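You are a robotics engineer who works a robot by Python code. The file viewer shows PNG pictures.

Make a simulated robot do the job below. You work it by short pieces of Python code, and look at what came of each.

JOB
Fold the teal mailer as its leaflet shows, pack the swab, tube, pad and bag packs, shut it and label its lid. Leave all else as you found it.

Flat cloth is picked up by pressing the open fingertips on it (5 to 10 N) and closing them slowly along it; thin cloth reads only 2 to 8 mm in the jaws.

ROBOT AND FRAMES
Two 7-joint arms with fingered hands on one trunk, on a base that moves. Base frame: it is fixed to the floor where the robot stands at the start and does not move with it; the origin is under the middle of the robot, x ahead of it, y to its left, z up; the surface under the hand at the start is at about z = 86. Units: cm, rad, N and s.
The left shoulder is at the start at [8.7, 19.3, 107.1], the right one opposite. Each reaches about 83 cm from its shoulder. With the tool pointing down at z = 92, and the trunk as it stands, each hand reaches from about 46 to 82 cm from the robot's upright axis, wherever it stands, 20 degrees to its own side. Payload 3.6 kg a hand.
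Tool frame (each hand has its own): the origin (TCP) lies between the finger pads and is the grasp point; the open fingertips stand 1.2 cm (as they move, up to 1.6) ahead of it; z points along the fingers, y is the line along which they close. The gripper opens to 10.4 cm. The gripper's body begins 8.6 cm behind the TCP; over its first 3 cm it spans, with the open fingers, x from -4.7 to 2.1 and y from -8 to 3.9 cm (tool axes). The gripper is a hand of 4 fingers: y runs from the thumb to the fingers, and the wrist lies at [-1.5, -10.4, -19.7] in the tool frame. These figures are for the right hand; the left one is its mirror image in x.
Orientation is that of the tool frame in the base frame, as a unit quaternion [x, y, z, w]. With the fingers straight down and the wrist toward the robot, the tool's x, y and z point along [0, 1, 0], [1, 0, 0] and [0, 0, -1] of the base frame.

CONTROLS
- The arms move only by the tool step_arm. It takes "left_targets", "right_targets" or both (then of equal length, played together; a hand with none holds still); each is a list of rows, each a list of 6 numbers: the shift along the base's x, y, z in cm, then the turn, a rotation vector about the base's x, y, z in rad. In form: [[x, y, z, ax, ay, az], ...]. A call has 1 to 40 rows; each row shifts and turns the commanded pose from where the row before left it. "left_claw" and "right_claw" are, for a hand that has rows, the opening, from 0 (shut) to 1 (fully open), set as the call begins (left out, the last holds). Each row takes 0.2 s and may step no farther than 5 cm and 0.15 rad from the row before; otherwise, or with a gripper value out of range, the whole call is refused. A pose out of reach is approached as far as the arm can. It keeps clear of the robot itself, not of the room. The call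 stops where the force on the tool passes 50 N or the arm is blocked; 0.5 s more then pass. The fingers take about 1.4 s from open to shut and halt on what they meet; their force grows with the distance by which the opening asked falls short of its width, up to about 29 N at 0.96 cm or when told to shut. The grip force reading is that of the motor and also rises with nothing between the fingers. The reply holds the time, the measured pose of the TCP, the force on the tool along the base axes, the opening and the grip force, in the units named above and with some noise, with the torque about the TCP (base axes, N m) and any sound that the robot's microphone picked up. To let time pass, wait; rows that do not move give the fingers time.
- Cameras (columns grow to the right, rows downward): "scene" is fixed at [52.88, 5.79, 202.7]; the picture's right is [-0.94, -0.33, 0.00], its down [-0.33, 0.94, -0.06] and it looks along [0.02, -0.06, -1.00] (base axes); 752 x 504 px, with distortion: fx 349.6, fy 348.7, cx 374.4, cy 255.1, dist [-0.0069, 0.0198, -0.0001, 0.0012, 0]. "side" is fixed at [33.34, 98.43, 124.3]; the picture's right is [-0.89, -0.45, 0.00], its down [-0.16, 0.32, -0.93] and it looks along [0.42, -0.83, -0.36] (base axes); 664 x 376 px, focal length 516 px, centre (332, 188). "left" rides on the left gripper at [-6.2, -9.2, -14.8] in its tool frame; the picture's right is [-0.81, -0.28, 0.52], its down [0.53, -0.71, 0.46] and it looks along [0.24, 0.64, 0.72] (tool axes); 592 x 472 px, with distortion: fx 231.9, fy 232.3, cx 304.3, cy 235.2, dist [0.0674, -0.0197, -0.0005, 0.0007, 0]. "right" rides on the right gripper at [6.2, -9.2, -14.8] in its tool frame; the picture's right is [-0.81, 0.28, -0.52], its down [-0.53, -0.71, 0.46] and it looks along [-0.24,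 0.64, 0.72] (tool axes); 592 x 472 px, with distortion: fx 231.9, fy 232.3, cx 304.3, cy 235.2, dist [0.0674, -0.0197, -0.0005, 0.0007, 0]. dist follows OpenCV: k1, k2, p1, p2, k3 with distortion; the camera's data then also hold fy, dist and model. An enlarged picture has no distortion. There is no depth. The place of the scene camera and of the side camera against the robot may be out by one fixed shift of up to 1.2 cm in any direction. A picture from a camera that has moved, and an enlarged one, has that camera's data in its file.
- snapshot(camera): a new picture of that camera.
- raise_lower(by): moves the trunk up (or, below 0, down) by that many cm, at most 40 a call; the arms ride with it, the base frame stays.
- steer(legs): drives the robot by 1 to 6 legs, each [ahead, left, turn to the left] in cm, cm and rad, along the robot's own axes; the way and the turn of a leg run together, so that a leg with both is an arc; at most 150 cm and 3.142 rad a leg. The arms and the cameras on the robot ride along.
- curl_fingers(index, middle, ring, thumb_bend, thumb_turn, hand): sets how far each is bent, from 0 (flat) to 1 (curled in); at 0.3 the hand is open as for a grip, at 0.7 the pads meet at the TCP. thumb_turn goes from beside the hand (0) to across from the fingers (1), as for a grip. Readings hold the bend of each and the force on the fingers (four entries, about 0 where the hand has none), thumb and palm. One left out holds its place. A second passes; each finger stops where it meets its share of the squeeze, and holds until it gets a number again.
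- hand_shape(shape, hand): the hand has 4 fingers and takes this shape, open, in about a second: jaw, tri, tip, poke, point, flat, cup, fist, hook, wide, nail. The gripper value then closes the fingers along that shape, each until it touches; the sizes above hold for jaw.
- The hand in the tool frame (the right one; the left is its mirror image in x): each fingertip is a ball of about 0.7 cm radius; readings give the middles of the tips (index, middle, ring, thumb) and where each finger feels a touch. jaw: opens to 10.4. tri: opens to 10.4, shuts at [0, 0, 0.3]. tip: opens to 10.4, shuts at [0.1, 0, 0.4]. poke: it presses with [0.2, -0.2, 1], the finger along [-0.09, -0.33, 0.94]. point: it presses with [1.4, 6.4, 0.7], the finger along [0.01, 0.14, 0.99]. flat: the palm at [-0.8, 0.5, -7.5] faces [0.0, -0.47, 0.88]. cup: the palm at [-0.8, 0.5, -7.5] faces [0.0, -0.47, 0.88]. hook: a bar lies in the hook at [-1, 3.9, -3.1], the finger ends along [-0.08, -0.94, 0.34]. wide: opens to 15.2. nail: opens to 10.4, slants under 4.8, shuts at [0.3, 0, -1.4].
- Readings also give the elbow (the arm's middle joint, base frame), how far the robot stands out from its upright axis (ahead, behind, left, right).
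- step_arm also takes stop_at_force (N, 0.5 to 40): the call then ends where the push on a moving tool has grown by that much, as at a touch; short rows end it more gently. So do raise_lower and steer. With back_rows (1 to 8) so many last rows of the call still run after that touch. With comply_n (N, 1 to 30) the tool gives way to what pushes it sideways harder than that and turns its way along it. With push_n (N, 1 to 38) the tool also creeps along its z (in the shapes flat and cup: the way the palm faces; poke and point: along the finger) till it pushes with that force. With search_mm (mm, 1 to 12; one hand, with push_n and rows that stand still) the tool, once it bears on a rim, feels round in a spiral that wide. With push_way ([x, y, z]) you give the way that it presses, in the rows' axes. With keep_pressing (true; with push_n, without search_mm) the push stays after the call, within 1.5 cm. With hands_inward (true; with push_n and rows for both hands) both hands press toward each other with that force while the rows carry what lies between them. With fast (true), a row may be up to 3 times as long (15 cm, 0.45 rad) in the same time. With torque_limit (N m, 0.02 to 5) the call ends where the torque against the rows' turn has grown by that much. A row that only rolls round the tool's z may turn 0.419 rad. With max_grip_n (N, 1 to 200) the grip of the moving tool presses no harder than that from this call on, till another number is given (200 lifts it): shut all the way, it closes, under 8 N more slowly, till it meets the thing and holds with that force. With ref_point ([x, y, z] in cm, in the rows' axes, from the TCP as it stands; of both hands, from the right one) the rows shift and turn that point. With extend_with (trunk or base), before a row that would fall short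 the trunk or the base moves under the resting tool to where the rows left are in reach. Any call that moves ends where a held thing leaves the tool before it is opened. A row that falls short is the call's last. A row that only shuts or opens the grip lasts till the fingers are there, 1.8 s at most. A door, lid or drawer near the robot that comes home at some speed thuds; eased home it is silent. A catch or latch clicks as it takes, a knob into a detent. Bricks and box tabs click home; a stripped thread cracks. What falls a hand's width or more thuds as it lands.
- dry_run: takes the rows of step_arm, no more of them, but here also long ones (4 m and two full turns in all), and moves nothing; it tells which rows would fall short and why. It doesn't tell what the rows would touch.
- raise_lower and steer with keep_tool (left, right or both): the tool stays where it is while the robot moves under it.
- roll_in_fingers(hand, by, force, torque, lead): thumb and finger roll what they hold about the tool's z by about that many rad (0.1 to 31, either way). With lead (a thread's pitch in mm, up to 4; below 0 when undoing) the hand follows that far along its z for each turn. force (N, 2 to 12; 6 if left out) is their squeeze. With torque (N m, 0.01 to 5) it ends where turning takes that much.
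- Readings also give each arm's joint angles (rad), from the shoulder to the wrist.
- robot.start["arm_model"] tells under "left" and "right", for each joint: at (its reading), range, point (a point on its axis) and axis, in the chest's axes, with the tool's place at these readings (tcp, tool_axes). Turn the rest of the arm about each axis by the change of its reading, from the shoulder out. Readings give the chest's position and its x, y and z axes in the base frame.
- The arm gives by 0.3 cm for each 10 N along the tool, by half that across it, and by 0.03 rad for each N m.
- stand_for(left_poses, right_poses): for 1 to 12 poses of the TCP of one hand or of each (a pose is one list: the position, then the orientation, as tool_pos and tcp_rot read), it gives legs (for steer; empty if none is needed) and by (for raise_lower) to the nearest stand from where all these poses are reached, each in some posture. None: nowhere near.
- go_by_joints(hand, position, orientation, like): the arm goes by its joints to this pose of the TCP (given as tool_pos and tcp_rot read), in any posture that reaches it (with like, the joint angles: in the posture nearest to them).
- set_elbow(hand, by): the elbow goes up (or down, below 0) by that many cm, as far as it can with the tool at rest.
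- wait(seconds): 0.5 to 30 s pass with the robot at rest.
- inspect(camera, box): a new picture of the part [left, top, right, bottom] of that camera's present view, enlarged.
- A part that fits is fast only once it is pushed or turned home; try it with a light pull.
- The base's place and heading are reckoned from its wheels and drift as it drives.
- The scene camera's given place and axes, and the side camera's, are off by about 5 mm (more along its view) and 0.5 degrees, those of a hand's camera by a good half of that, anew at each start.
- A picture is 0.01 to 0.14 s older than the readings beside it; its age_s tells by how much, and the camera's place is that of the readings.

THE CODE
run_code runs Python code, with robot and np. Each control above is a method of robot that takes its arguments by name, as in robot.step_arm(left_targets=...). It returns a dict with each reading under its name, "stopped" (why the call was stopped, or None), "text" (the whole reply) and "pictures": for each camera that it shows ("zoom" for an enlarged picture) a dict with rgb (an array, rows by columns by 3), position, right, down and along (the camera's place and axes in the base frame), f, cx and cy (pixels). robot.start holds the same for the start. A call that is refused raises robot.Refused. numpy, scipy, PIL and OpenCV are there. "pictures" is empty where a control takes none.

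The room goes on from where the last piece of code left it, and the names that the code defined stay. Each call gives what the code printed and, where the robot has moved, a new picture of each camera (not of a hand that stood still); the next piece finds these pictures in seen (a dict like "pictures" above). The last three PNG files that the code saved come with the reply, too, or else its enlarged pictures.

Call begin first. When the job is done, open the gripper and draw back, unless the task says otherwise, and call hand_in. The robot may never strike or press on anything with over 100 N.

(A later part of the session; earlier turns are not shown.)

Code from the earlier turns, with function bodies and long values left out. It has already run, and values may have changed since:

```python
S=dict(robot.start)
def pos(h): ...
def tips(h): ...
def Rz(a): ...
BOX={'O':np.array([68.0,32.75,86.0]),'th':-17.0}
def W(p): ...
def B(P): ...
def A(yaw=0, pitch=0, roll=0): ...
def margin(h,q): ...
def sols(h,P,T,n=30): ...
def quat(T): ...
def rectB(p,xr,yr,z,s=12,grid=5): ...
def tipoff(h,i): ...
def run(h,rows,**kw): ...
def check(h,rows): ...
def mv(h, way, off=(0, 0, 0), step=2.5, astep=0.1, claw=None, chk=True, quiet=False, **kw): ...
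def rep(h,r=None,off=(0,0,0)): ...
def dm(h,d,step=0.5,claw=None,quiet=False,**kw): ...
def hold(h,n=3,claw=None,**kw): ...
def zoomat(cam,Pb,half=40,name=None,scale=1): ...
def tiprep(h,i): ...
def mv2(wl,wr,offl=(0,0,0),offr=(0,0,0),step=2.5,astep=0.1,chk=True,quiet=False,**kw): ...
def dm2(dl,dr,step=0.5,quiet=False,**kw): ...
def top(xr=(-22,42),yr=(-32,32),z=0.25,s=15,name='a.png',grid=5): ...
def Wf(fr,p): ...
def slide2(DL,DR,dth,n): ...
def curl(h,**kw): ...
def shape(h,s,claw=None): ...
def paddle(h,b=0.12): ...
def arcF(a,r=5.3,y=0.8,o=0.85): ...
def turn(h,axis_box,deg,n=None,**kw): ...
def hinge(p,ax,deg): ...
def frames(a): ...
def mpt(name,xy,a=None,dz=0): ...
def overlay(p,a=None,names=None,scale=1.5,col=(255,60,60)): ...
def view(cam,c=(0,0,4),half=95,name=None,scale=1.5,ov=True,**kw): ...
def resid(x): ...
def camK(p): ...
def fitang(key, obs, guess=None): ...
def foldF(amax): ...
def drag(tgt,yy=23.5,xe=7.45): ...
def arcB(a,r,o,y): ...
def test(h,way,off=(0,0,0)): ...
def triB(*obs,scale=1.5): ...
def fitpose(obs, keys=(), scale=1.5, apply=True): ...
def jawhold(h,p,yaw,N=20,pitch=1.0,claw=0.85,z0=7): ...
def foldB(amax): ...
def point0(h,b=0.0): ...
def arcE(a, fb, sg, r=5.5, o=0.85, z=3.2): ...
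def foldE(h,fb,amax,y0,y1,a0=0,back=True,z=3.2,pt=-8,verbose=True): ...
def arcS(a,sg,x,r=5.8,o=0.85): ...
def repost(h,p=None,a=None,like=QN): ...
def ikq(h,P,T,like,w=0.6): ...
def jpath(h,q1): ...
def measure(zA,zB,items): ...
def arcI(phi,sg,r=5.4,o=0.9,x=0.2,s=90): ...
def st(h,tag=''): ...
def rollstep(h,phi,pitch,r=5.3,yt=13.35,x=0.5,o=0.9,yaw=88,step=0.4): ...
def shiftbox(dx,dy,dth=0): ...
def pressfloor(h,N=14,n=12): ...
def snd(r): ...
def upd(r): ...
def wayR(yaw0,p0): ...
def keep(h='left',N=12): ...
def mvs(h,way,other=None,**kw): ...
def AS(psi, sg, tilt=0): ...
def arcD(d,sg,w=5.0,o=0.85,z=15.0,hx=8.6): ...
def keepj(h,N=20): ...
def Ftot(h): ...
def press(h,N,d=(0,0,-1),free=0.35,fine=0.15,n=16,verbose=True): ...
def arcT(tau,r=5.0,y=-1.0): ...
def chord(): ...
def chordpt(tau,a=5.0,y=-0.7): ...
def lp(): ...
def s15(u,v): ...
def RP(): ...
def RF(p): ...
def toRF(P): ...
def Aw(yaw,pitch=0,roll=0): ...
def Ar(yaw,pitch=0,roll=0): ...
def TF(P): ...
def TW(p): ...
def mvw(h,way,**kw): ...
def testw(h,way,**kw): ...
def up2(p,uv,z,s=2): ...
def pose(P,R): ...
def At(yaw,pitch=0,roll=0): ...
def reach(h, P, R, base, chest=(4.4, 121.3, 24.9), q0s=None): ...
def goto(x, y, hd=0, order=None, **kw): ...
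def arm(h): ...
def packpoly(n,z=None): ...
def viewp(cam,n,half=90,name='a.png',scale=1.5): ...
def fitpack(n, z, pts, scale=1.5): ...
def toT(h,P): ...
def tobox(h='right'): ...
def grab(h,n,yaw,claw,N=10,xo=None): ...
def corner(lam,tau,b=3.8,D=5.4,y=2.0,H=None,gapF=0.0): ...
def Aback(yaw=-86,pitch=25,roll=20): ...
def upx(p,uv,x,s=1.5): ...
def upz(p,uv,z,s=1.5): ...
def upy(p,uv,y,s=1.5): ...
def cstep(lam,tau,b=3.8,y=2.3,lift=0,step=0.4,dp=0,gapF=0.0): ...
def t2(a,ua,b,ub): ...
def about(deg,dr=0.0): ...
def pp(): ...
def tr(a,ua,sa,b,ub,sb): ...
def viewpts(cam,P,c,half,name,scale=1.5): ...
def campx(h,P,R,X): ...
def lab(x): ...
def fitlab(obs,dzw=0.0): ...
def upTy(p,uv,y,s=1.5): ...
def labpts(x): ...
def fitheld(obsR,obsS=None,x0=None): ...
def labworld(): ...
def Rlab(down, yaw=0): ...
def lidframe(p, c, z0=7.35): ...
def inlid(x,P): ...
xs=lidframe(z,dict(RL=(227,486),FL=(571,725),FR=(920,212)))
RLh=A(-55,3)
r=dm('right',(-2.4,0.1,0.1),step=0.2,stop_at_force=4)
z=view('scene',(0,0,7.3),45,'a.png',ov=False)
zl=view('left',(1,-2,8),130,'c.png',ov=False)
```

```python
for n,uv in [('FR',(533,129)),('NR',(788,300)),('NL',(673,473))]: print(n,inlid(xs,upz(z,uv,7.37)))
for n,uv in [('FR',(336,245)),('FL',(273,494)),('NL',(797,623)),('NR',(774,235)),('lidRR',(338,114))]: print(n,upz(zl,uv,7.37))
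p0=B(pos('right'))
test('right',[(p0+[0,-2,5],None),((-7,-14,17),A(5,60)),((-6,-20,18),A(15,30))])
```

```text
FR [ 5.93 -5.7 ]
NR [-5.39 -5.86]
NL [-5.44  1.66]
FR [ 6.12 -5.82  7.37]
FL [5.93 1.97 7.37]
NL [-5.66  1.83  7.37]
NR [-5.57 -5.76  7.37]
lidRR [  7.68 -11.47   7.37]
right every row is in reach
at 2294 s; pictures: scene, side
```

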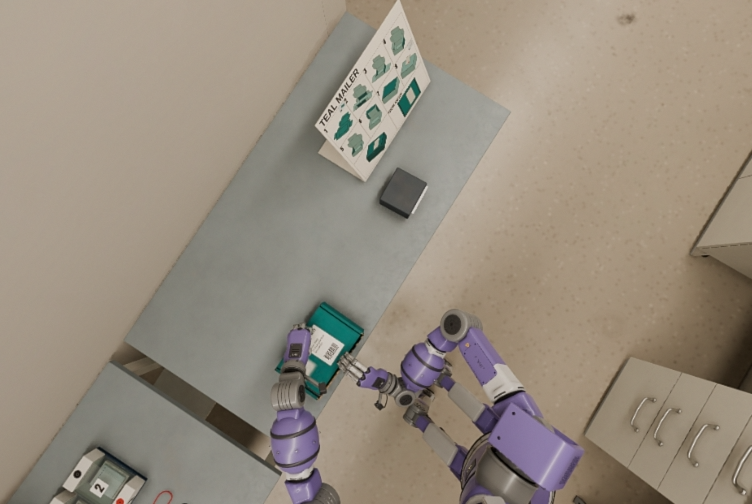

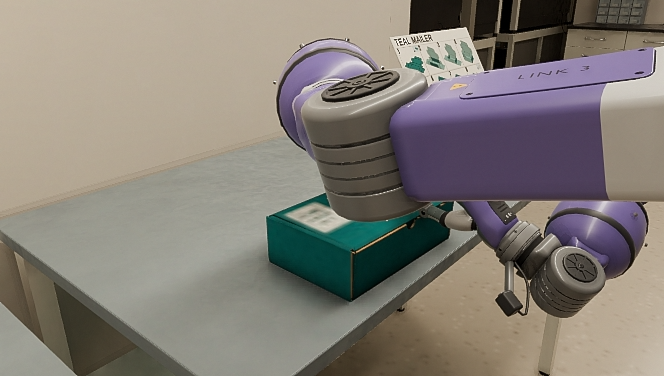

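```python
mv('right',[(p0+[0,-1,5],None),((-7,-14,17),A(5,60)),((-6,-21,18),A(15,30))],step=2,stop_at_force=8)
rep('left')
r=hold('left',8,push_n=8,push_way=[0,0,-1]); rep('left',r); print(B(tips('left')).round(2)); print(r['text'][:1200])
zl=view('left',(1,-2,8),130,'c.png',ov=False)
```

```text
right pt [ -6.03 -20.95  17.86] F [-0.1  0.2 -0.1] ff [0.0, 0.1, 0.0, 0.0, 0.1, 0.0] w 0.48 
  left pt [ 4.93 -1.89  8.76] F [-0.6 -0.7  2.7] ff [0.0, 0.0, 0.1, 0.0, 3.0, 0.0] w 0.25 
  left pt [ 4.9  -1.92  8.72] F [-0.2  1.1  7.9] ff [0.0, 0.1, 0.1, 0.0, 7.6, 0.0] w 0.33 
[[ 4.86 -2.95  8.38]
 [ 6.28 -2.1   8.36]
 [ 7.59 -1.2   8.71]
 [ 4.36 -1.11  8.36]]
time_s: 2306.1
left_tool_pos: [65.65, 30.81, 94.72]
left_tcp_rot: [0.984, 0.178, 0.006, 0.026]
left_wrist_force: [0.1, 1.1, 7.9]
left_mean force: [-0.9, 1.38, 7.26]
left_torque: [0.12, 0.12, 0.02]
left_width: 0.33
left_gripper_force: 0.0
left_shape: jaw
left_bend: [0.69, 0.69, 0.68, 0.68, 1.0]
left_finger forces: [0.0, 0.1, 0.1, 0.0, 7.6, 0.0]
left_fingertips: [[-0.62, 0.8, 0.38], [1.02, 0.92, 0.41], [2.62, 0.95, 0.07], [0.02, -0.99, 0.31]]
left_touch: [-, -, -, [-0.27, -1.29, 1.2]]
left_joint angles: [1.761, 0.288, -1.342, 1.154, 1.41, -0.923, -0.19]
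left_elbow: [46.72, 66.09, 113.22]
right_tool_pos: [50.17, 15.2, 103.9]
right_tcp_rot: [0.68, 0.686, 0.183, 0.182]
right_wrist_force: [-0.5, 0.6, 0.7]
right_mean force: [0.06, -0.04, -0.17]
right_torque: [-0.02, -0.02, -0.02]
right_width: 0.48
right_gripper_force: 0.1
right_shape: jaw
right_bend: [0.68, 0.68, 0.68, 0.69, 1.0]
right_finger forces: [0.1, 0.0, 0.0, 0.0, 0.0, 0.1]
right_fingertips: [[0.53, 1.04, 0.47], [-1.1, 1.01, 0.4], [-2.81, 0.97, 0.02], [-0.03, -1.11, 0.27]]
right_joint angles: [1.847, 1.433, -1.58, 2.33, 0.372, -0.703, 1.243]
right_elbow: [7.39, -2.23, 119.01]
left joints allow a turn about the tool's z of: [0.524,
at 2306 s; pictures: scene, right, side, c.png
```

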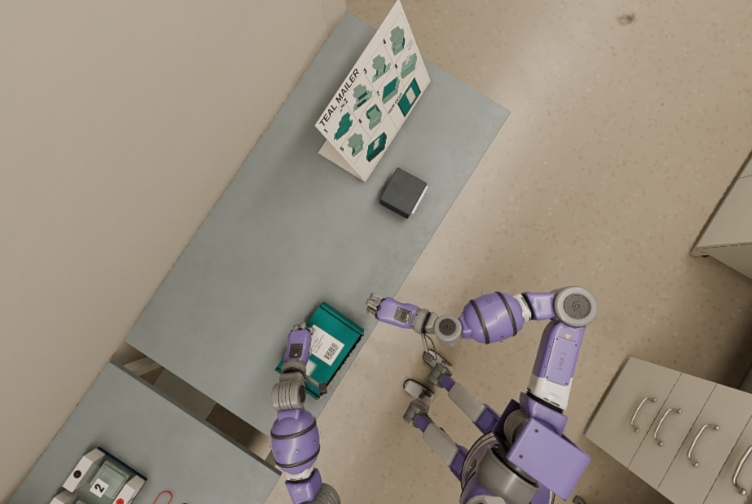

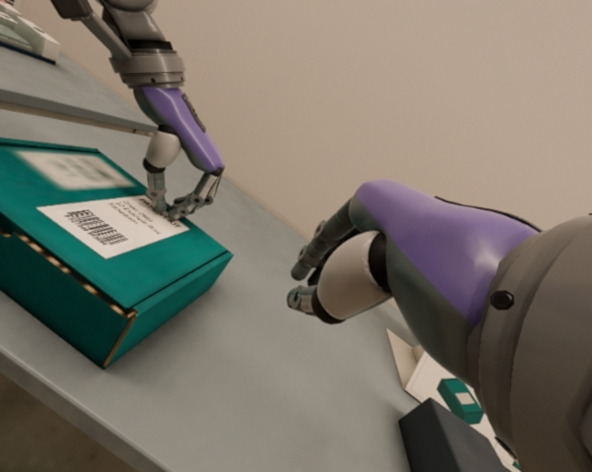

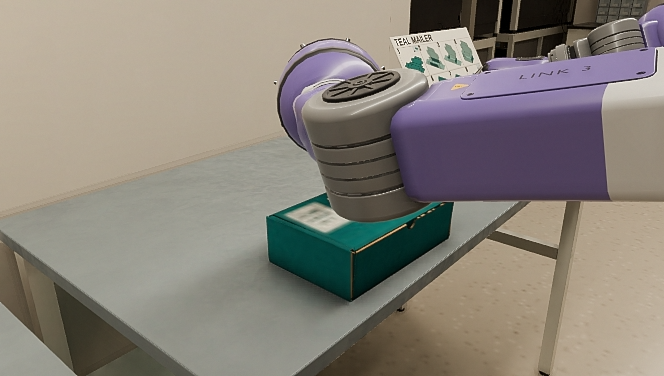

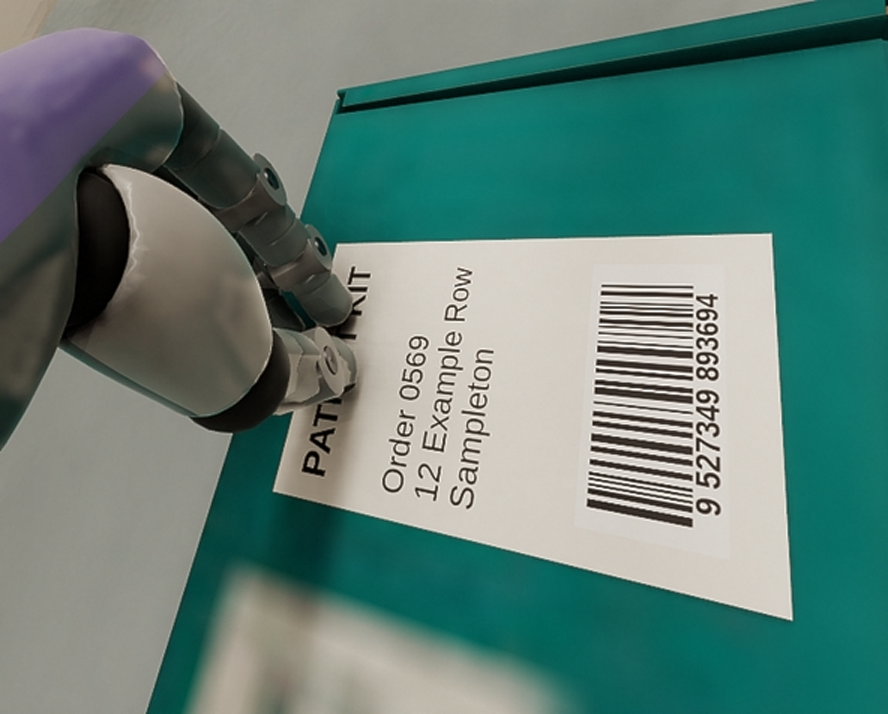

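```python
OT=np.array([-0.27,-1.29,1.2])
def dab(x,y,N=8,n=7):
    dm('left',(0,0,0.9),step=0.45,quiet=True)
    mv('left',[((x,y,8.3),RLh),((x,y,7.85),RLh)],off=OT,step=1.0,quiet=True,stop_at_force=6)
    r=hold('left',4,push_n=2.5,push_way=[0,0,-1])
    r=hold('left',n,push_n=N,push_way=[0,0,-1]); rep('left',r,OT)
dab(0.2,-2.0)
dab(-4.2,-2.0)
z=view('scene',(0,0,7.3),45,'a.png',ov=False)
zr=view('right',(0,-2,6),90,'b.png',ov=False)
```

```text
left pt [ 0.25 -1.91  7.44] F [-0.4  1.1  9. ] ff [0.0, 0.0, 0.0, 0.0, 9.3, 0.1] w 0.2 
  left pt [-4.22 -1.97  7.31] F [-0.7  1.7  6.8] ff [0.0, 0.0, 0.0, 0.1, 7.3, 0.0] w 0.45
at 2318 s; pictures: scene, left, side, a.png, b.png
```

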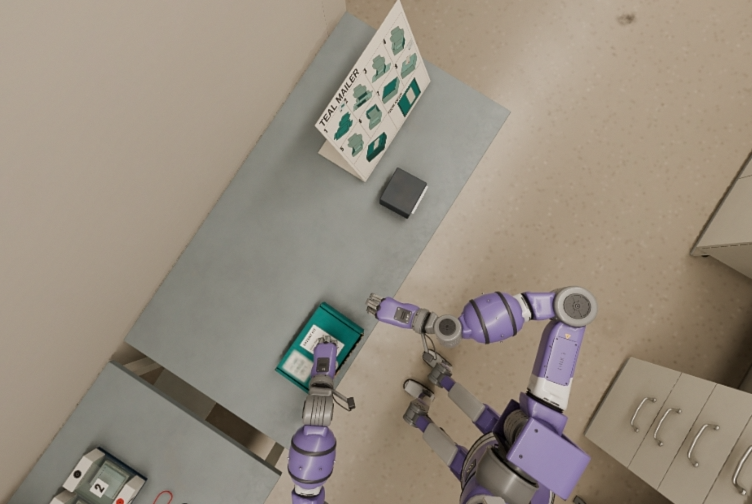

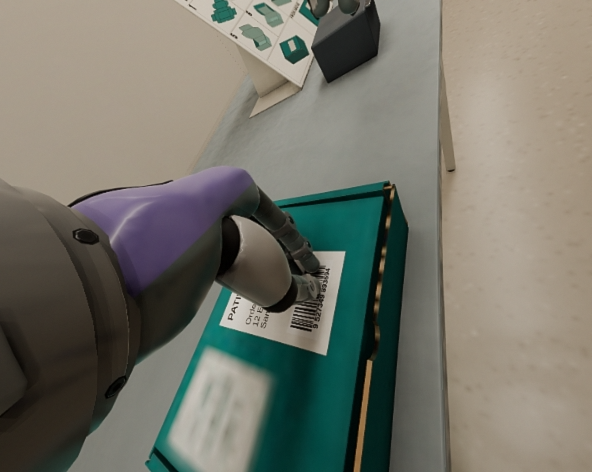

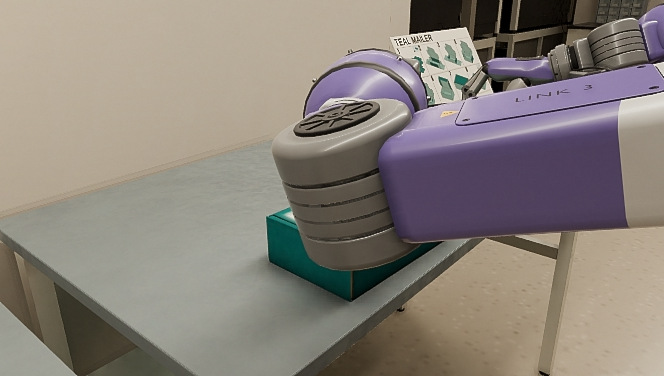

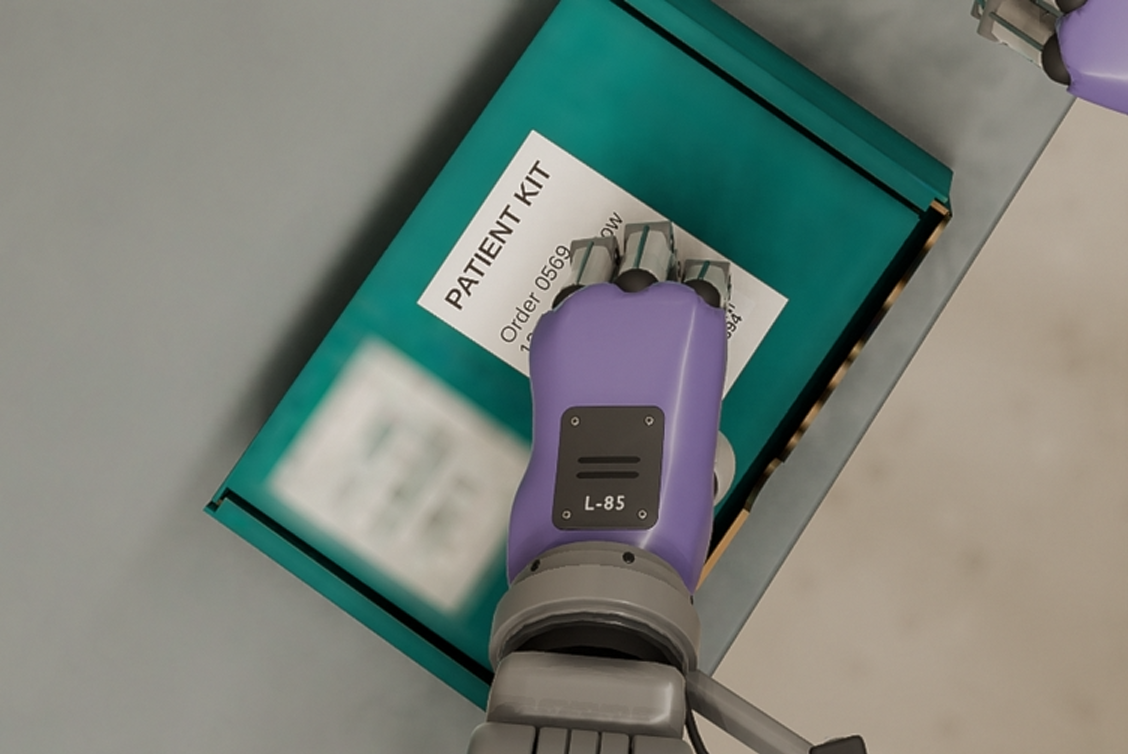

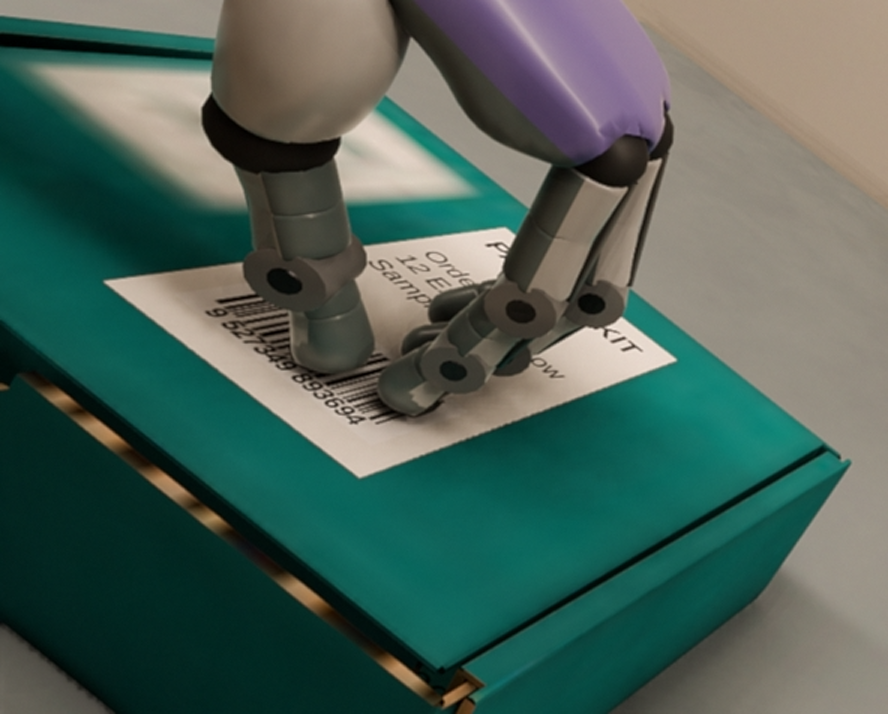

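```python
for x,y in [(-4.3,0.7),(-2.0,0.7),(0.2,0.7),(2.5,0.7),(4.8,0.7),(2.5,-2),(4.8,-2.4),(4.8,-4.7),(2.5,-4.7),(0.2,-4.7),(-2.0,-4.7),(-4.3,-4.7),(-2.0,-2.0)]:
    dab(x,y)
dm('left',(0,0,1.5),step=0.5)
z=view('scene',(0,0,7.3),45,'a.png',ov=False)
zr=view('right',(0,-2,6),90,'b.png',ov=False)
```

```text
left pt [-4.38  0.58  7.43] F [-1.6  1.1  9.5] ff [0.0, 0.0, 0.1, 0.0, 9.6, 0.0] w 0.06 
  left pt [-2.02  0.6   7.26] F [0.4 0.6 6.5] ff [0.1, 0.0, 0.0, 0.0, 6.7, 0.0] w 0.38 
  left pt [0.25 0.59 7.43] F [-0.5  0.5  7.8] ff [0.1, 0.1, 0.0, 0.1, 7.7, 0.0] w 0.14 
  left pt [2.41 0.68 7.5 ] F [-0.2  1.1  8.6] ff [0.1, 0.1, 0.0, 0.0, 7.4, 0.0] w 0.17 
  left pt [4.9  0.87 7.47] F [-0.4  1.6  7.4] ff [0.0, 0.0, 0.0, 0.1, 7.6, 0.0] w 0.32 
  left pt [ 2.59 -2.08  7.57] F [-1.4  1.6  8.8] ff [0.1, 0.0, 0.0, 0.0, 9.5, 0.0] w 0.26 
  left pt [ 4.74 -2.27  7.53] F [-1.2  2.1  6.6] ff [0.0, 0.0, 0.0, 0.0, 7.0, 0.1] w 0.3 
  left pt [ 4.65 -4.79  7.56] F [-1.9  0.9  9.8] ff [0.0, 0.1, 0.0, 0.1, 9.0, 0.0] w 0.09 
  left pt [ 2.3  -4.73  7.51] F [-1.5  0.9  9.4] ff [0.1, 0.0, 0.0, 0.0, 8.7, 0.0] w 0.26 
  left pt [ 0.28 -4.71  7.47] F [-1.5  1.1  8.4] ff [0.0, 0.0, 0.1, 0.0, 9.0, 0.0] w 0.15 
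  left pt [-1.99 -4.61  7.41] F [-0.4  1.4  6.9] ff [0.0, 0.0, 0.1, 0.1, 7.1, 0.0] w 0.15 
  left pt [-4.13 -4.79  7.28] F [-0.3  0.8  6. ] ff [0.0, 0.0, 0.1, 0.1, 6.6, 0.0] w 0.31 
  left pt [-1.91 -1.97  7.31] F [-1.1  2.1  8.1] ff [0.1, 0.0, 0.0, 0.0, 8.1, 0.1] w 0.11 
  left pt [-1.03 -2.88  9.64] F [ 0.1 -0.1 -0.5] ff [0.0, 0.0, 0.1, 0.0, 0.0, 0.0] w 0.11
at 2388 s; pictures: scene, left, side, a.png, b.png
```

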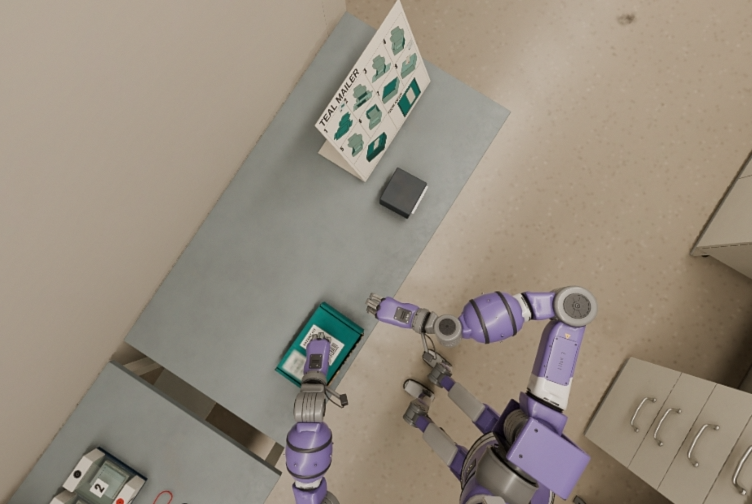

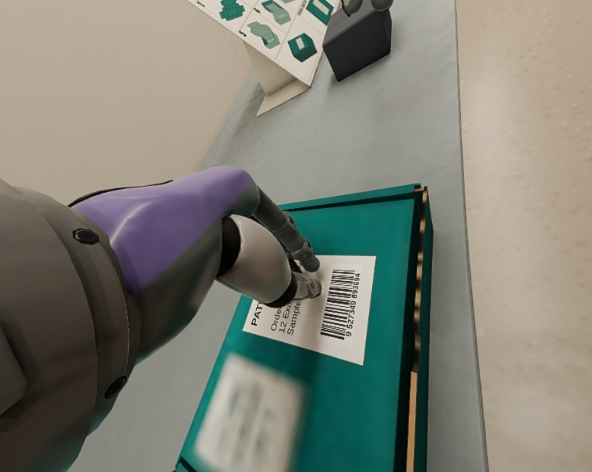

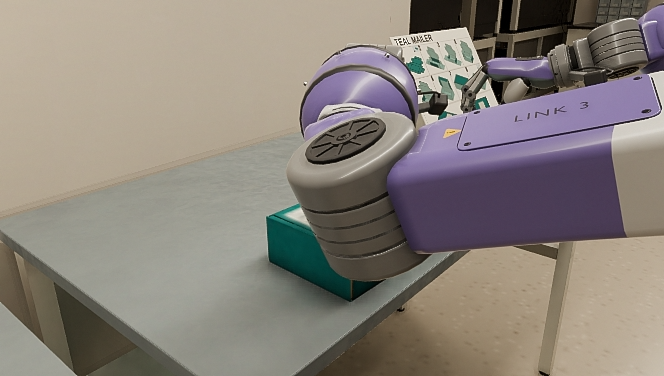

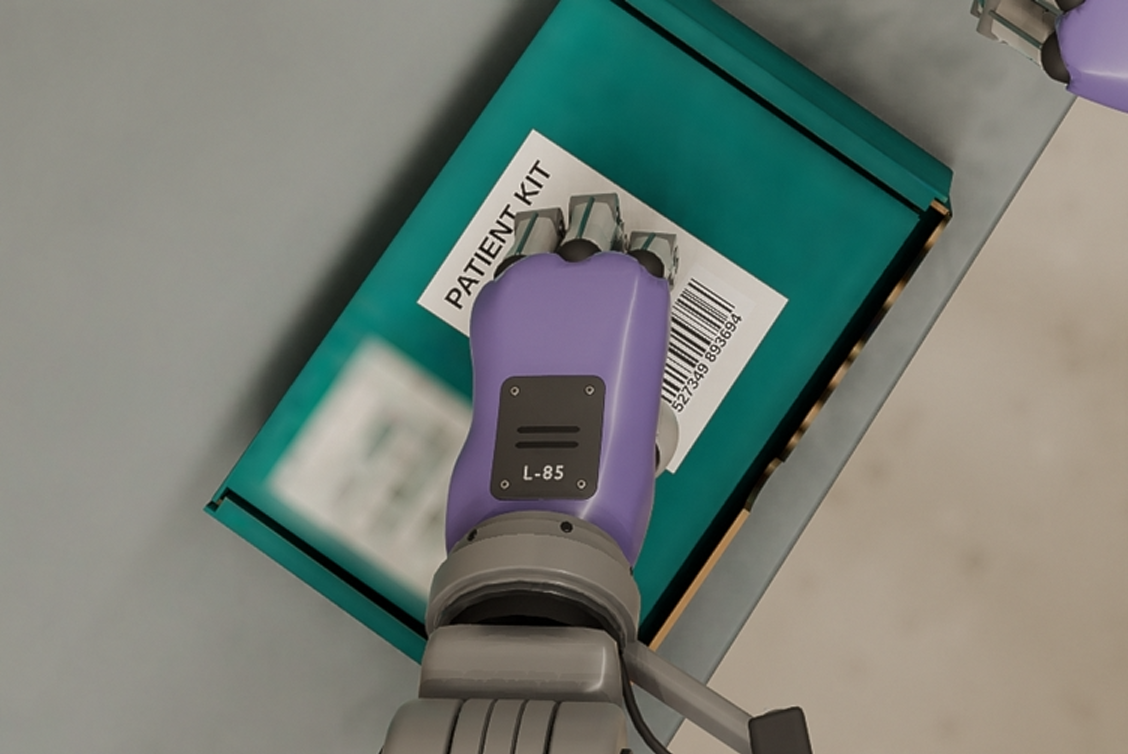

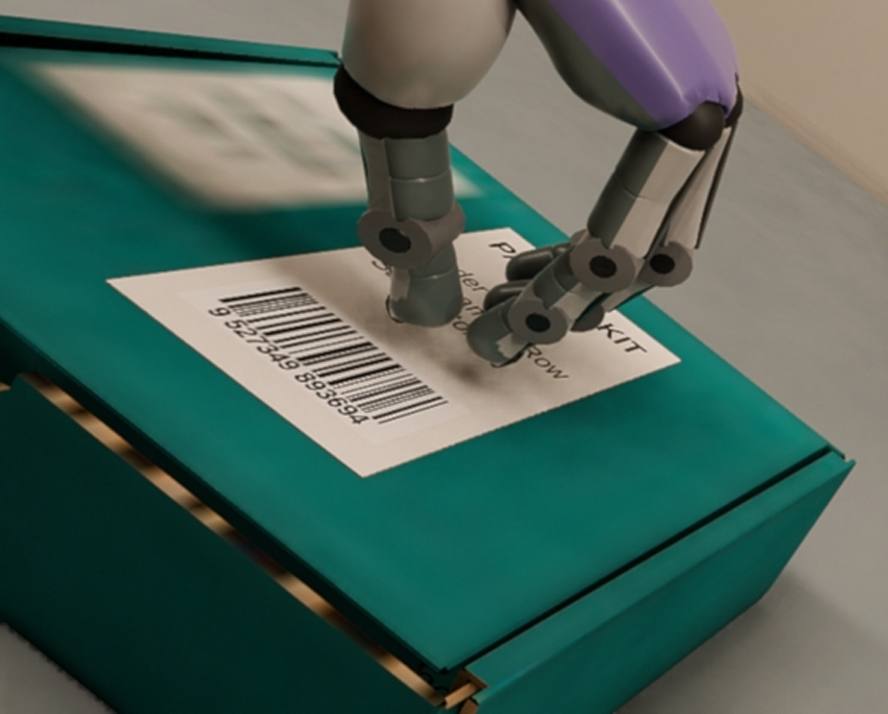

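```python
mv('left',[((-1,-2,8.3),RLh),((-1,-2,7.8),RLh)],off=OT,step=0.5,quiet=True,stop_at_force=6)
r=hold('left',6,push_n=2.5,push_way=[0,0,-1]); rep('left',r,OT)
for k in range(2):
    r=dm('left',(0.5,0,0),step=0.1,push_n=2.5,push_way=[0,0,-1]); print(S['left_touch'])
z=view('scene',(0,0,7.3),45,'a.png',ov=False)
zr=view('right',(0,-2,6),90,'b.png',ov=False)
```

```text
left pt [-0.94 -1.94  7.4 ] F [-1.1  1.1  3.2] ff [0.1, 0.0, 0.1, 0.0, 2.8, 0.0] w 0.42 
  left pt [ 0.36 -2.81  8.74] F [-0.4 -0.5  3. ] ff [0.1, 0.1, 0.0, 0.0, 1.3, 0.0] w 0.29 
[None, None, None, [-0.35, -1.17, 1.21]]
  left pt [ 0.85 -2.91  8.77] F [-1.   0.3  2.1] ff [0.0, 0.1, 0.0, 0.0, 2.7, 0.0] w 0.27 
[None, None, None, [-0.34, -1.32, 1.22]]
at 2394 s; pictures: scene, left, side, a.png, b.png
```

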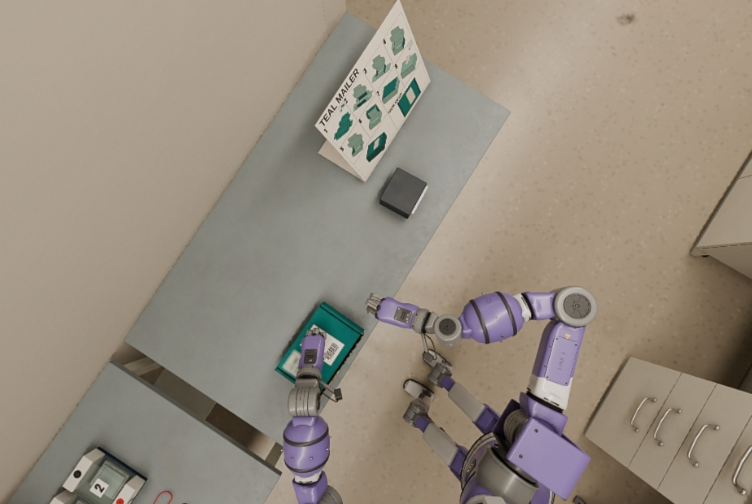

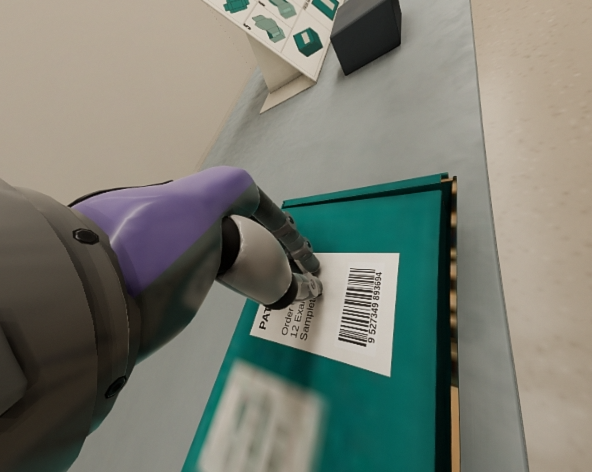

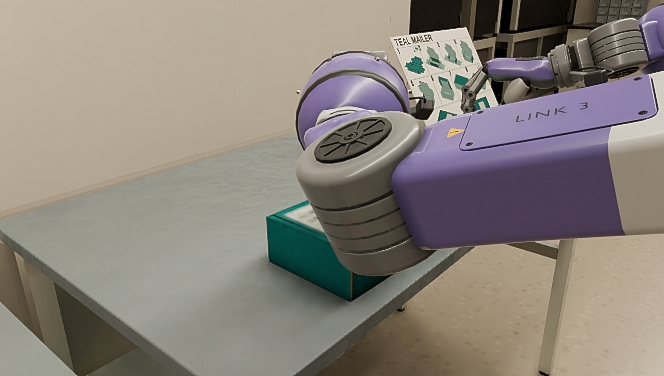

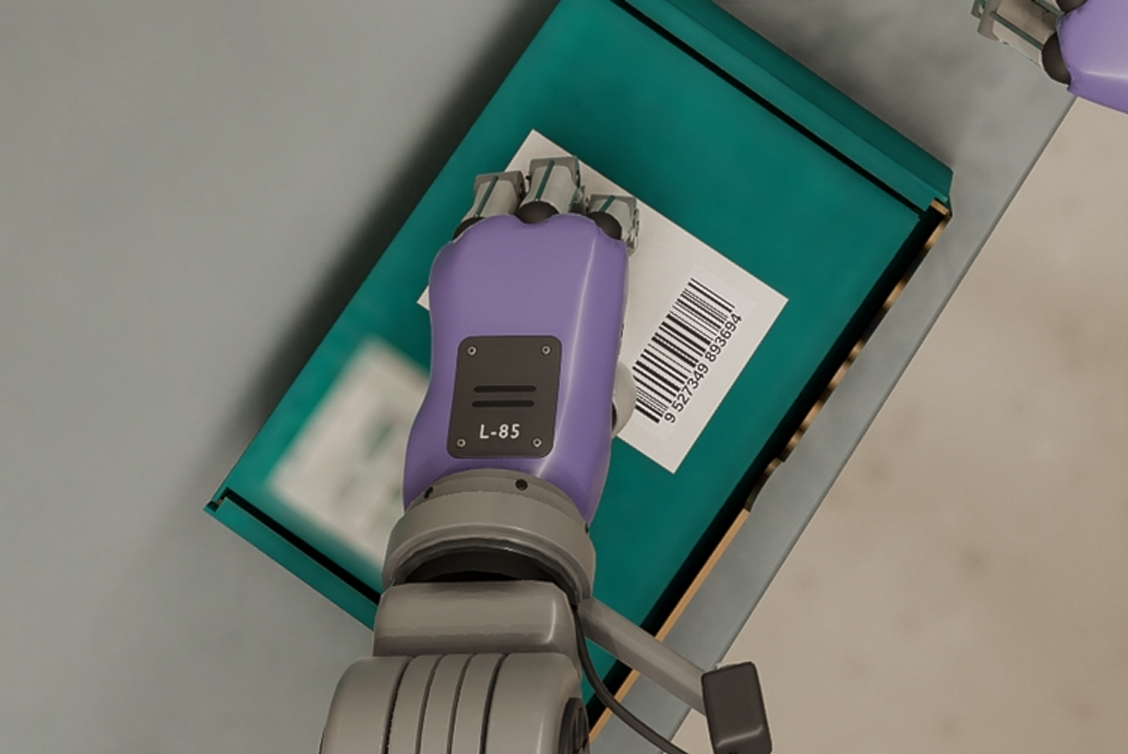

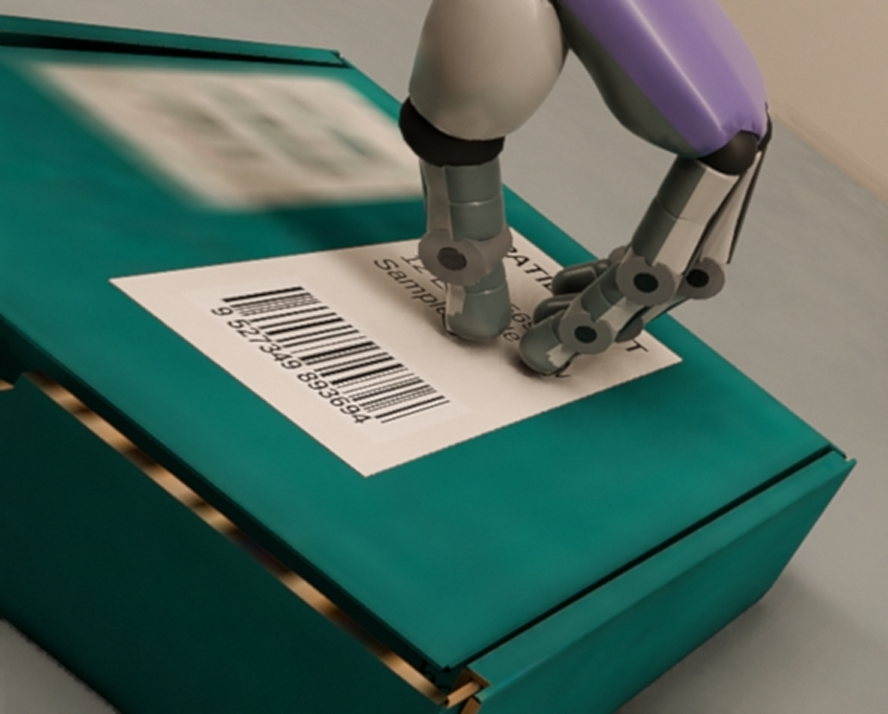

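```python
dm('left',(0,0,2.0),step=0.5,quiet=True)
hold('left',7,claw=0.62)
RL0=A(-55,0)
mv('left',[((-0.2,-2.2,9.6),RL0)],step=0.5,stop_at_force=6)
print(B(tips('left')).round(2))
press('left',1.0,free=0.2,fine=0.1,n=8,verbose=False)
r=hold('left',5,push_n=2.5,push_way=[0,0,-1]); rep('left',r); print(S['left_touch'],S['left_fingertips'])
z=view('scene',(0,0,7.3),45,'a.png',ov=False)
zr=view('right',(0,-2,6),90,'b.png',ov=False)
```

```text
left pt [-0.43 -2.17  9.57] F [ 0.6 -0.   0.8] ff [0.0, 0.1, 0.0, 0.0, 0.1, 0.1] w 6.69 
[[ 1.32 -5.7   9.15]
 [ 2.72 -4.79  9.12]
 [ 4.1  -3.9   9.48]
 [-2.81  1.2   9.37]]
  left pt [-0.23 -2.16  8.74] F [ 0.8 -0.1  4.1] ff [0.0, 4.4, 0.1, 0.0, 0.0, 0.0] w 6.71 
[None, [1.37, 3.83, 1.26], None, None] [[-0.6, 3.89, 0.43], [1.07, 3.95, 0.45], [2.71, 4.02, 0.08], [-0.01, -4.13, 0.2]]
at 2402 s; pictures: scene, left, side, a.png, b.png
```

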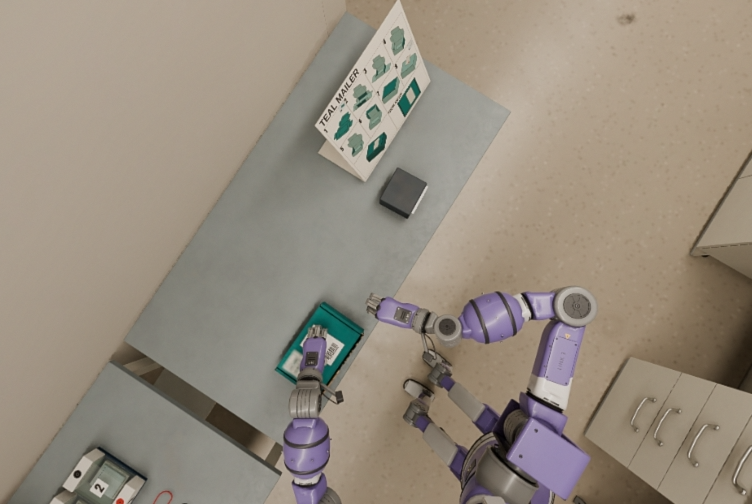

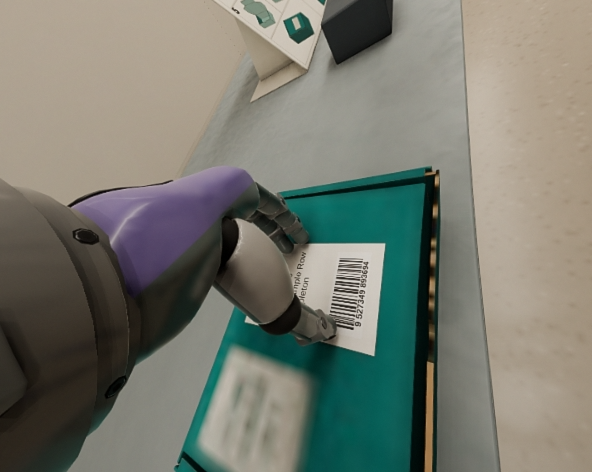

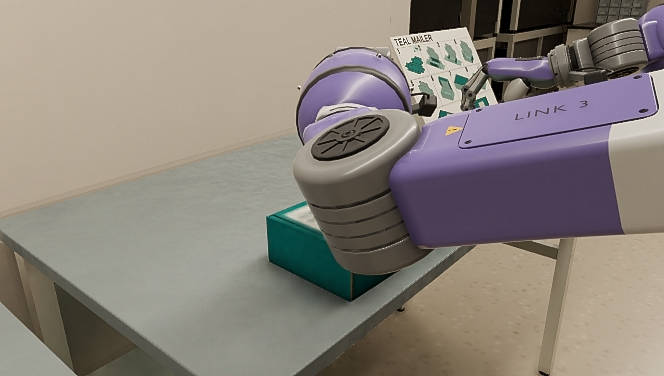

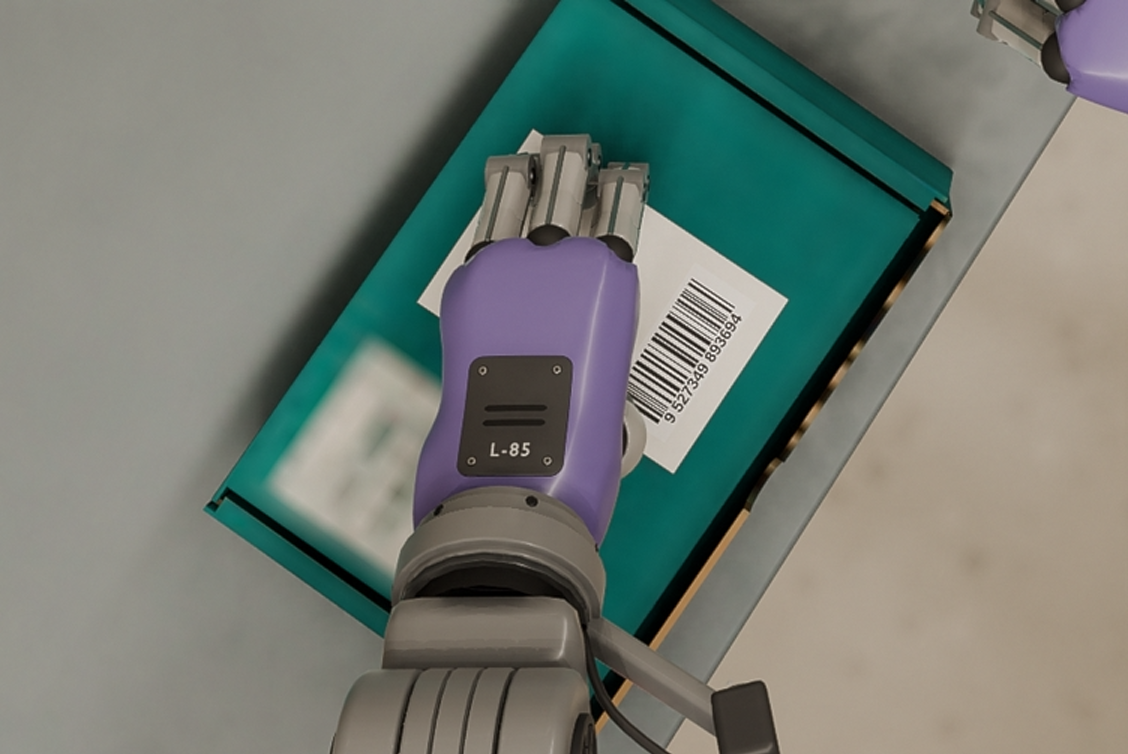

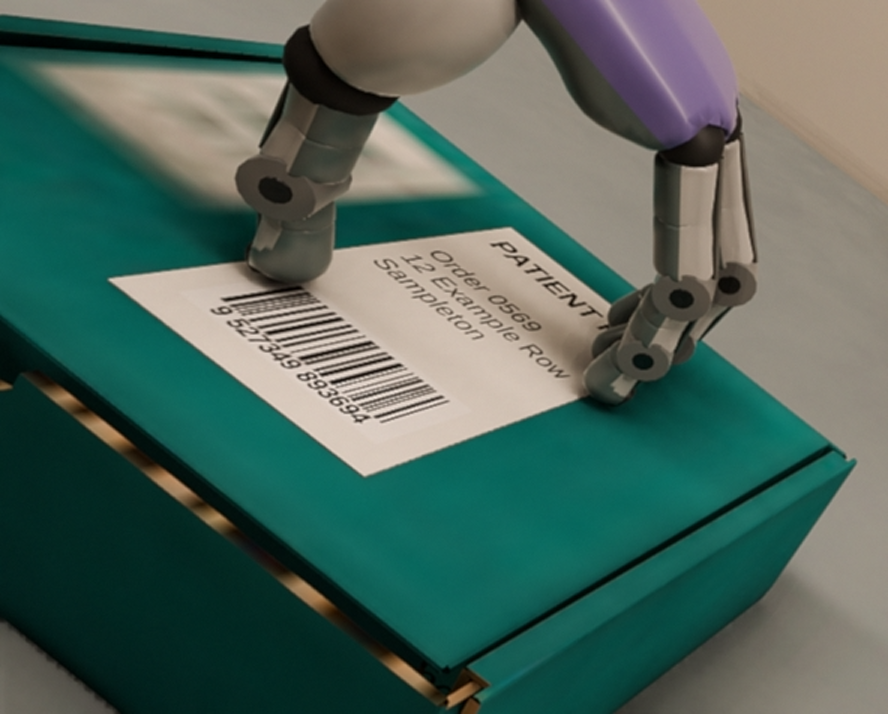

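```python
dm('left',(0,0,3),step=1,quiet=True)
mv('left',[((-5.5,6,13),RL0)],step=1.5,stop_at_force=8)
r=robot.hand_shape(shape='flat',hand='left'); upd(r)
print(S['left_fingertips'],B(tips('left')).round(2)); rep('left',r)
zr=view('right',(0,2,9),130,'b.png',ov=False)
```

```text
left pt [-5.44  5.86 13.  ] F [0.6 0.7 0. ] ff [0.1, 0.0, 0.1, 0.0, 0.1, 0.0] w 6.71 
[[-1.15, 9.39, -2.22], [1.02, 10.53, -1.74], [3.26, 9.18, -1.79], [-4.68, 5.22, -4.49]] [[-0.93 -2.49 15.21]
 [ 1.5  -2.17 14.72]
 [ 2.55  0.23 14.77]
 [-6.21 -1.12 17.5 ]]
  left pt [-5.41  5.84 13.01] F [ 0.   0.3 -0.5] ff [0.0, 0.0, 0.0, 0.0, 0.0, 0.0] w 9.62
at 2408 s; pictures: scene, left, side, b.png
```

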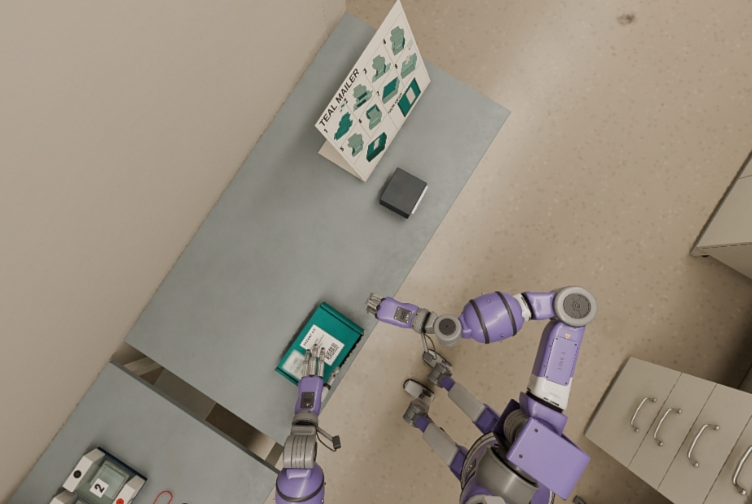

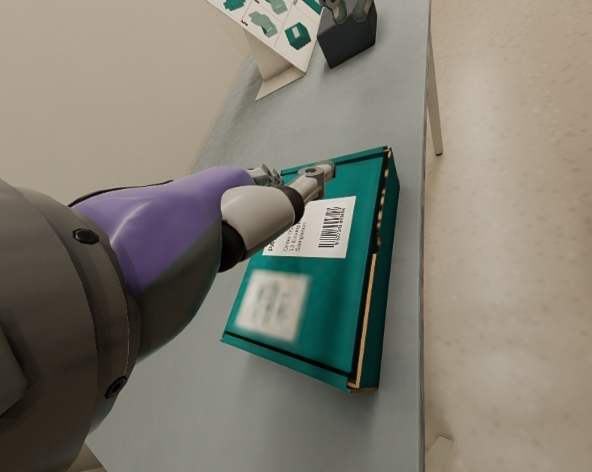

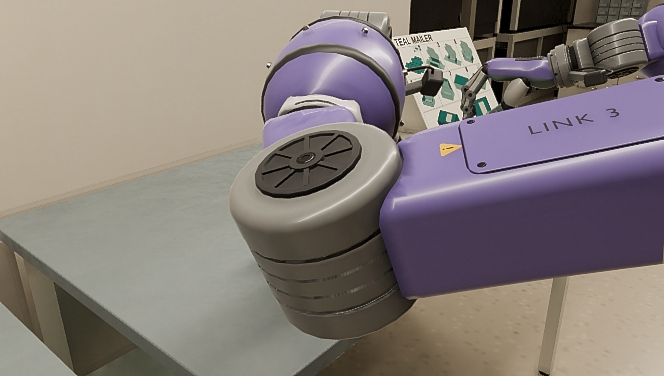

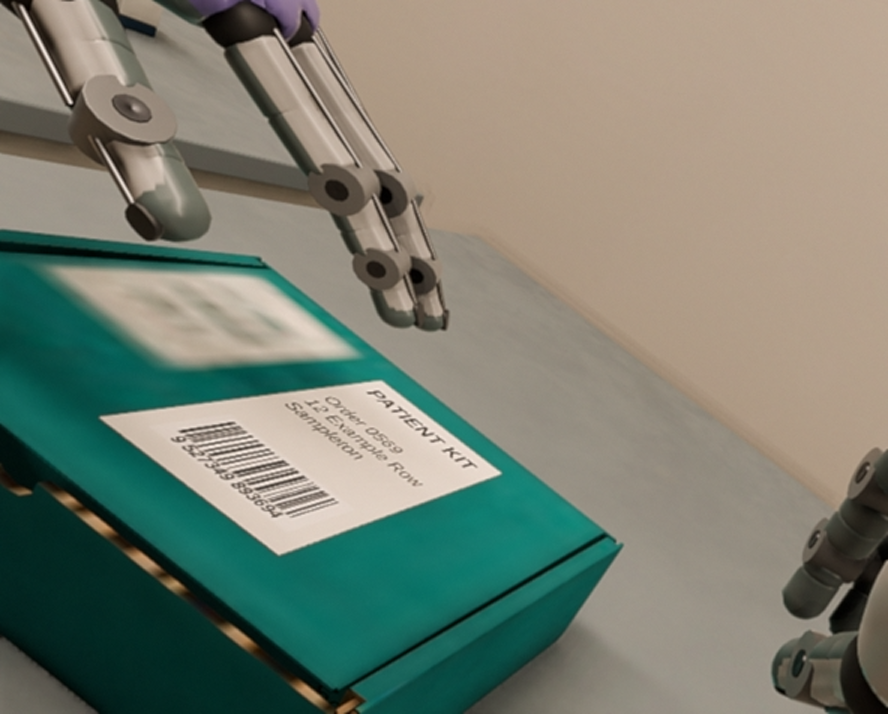

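```python
om=tipoff('left',1)
mv('left',[((0.0,-3.0,8.8),RL0)],off=om,step=0.8,stop_at_force=6)
press('left',0.8,free=0.2,fine=0.1,n=8,verbose=False)
r=hold('left',5,push_n=2.5,push_way=[0,0,-1]); rep('left',r,om); print(S['left_touch'],S['left_fingertips'])
z0_=view('scene',(0,0,7.3),45,'c.png',ov=False)
for k in range(3):
    r=dm('left',(0.3,0,0),step=0.1,push_n=2.5,push_way=[0,0,-1],quiet=True); st('left')
r=hold('left',3); print('mean',(np.array(S['left_mean force'])@Rz(BOX['th'])).round(1))
z=view('scene',(0,0,7.3),45,'a.png',ov=False)
zr=view('right',(0,-2,6),90,'b.png',ov=False)
```

```text
left pt [-0.09 -2.9   8.88] F [0.  0.3 0.3] ff [0.0, 0.0, 0.0, 0.0, 0.1, 0.1] w 9.62 
  left pt [-0.21 -3.05  7.58] F [-0.6  0.4  3.2] ff [0.0, 3.6, 0.0, 0.0, 0.0, 0.1] w 9.62 
[None, [1.14, 10.71, -1.46], None, None] [[-1.22, 9.53, -2.51], [1.13, 10.71, -2.03], [3.11, 9.65, -2.43], [-4.01, 5.68, -4.65]]
 mid [-0. -3.  8.] th [-6.9 -1.8 10.7] F [-2.2 -0.4  4.4] ff [0.1, 3.9, 0.0, 0.0, 0.1, 0.0] | hold 0.1 0.0
 mid [ 0.4 -3.1  7.8] th [-6.6 -1.9 10.5] F [-0.9 -0.8  3.3] ff [0.0, 2.7, 0.0, 0.0, 0.1, 0.1] | hold 0.1 0.0
 mid [ 1.  -3.2  8. ] th [-6.1 -1.9 10.7] F [-0.5  0.4  2.8] ff [0.0, 3.5, 0.0, 0.0, 0.1, 0.1] | hold 0.0 0.1
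mean [-0.4 -0.7  2.4]
at 2421 s; pictures: scene, left, side, c.png, a.png, b.png
```

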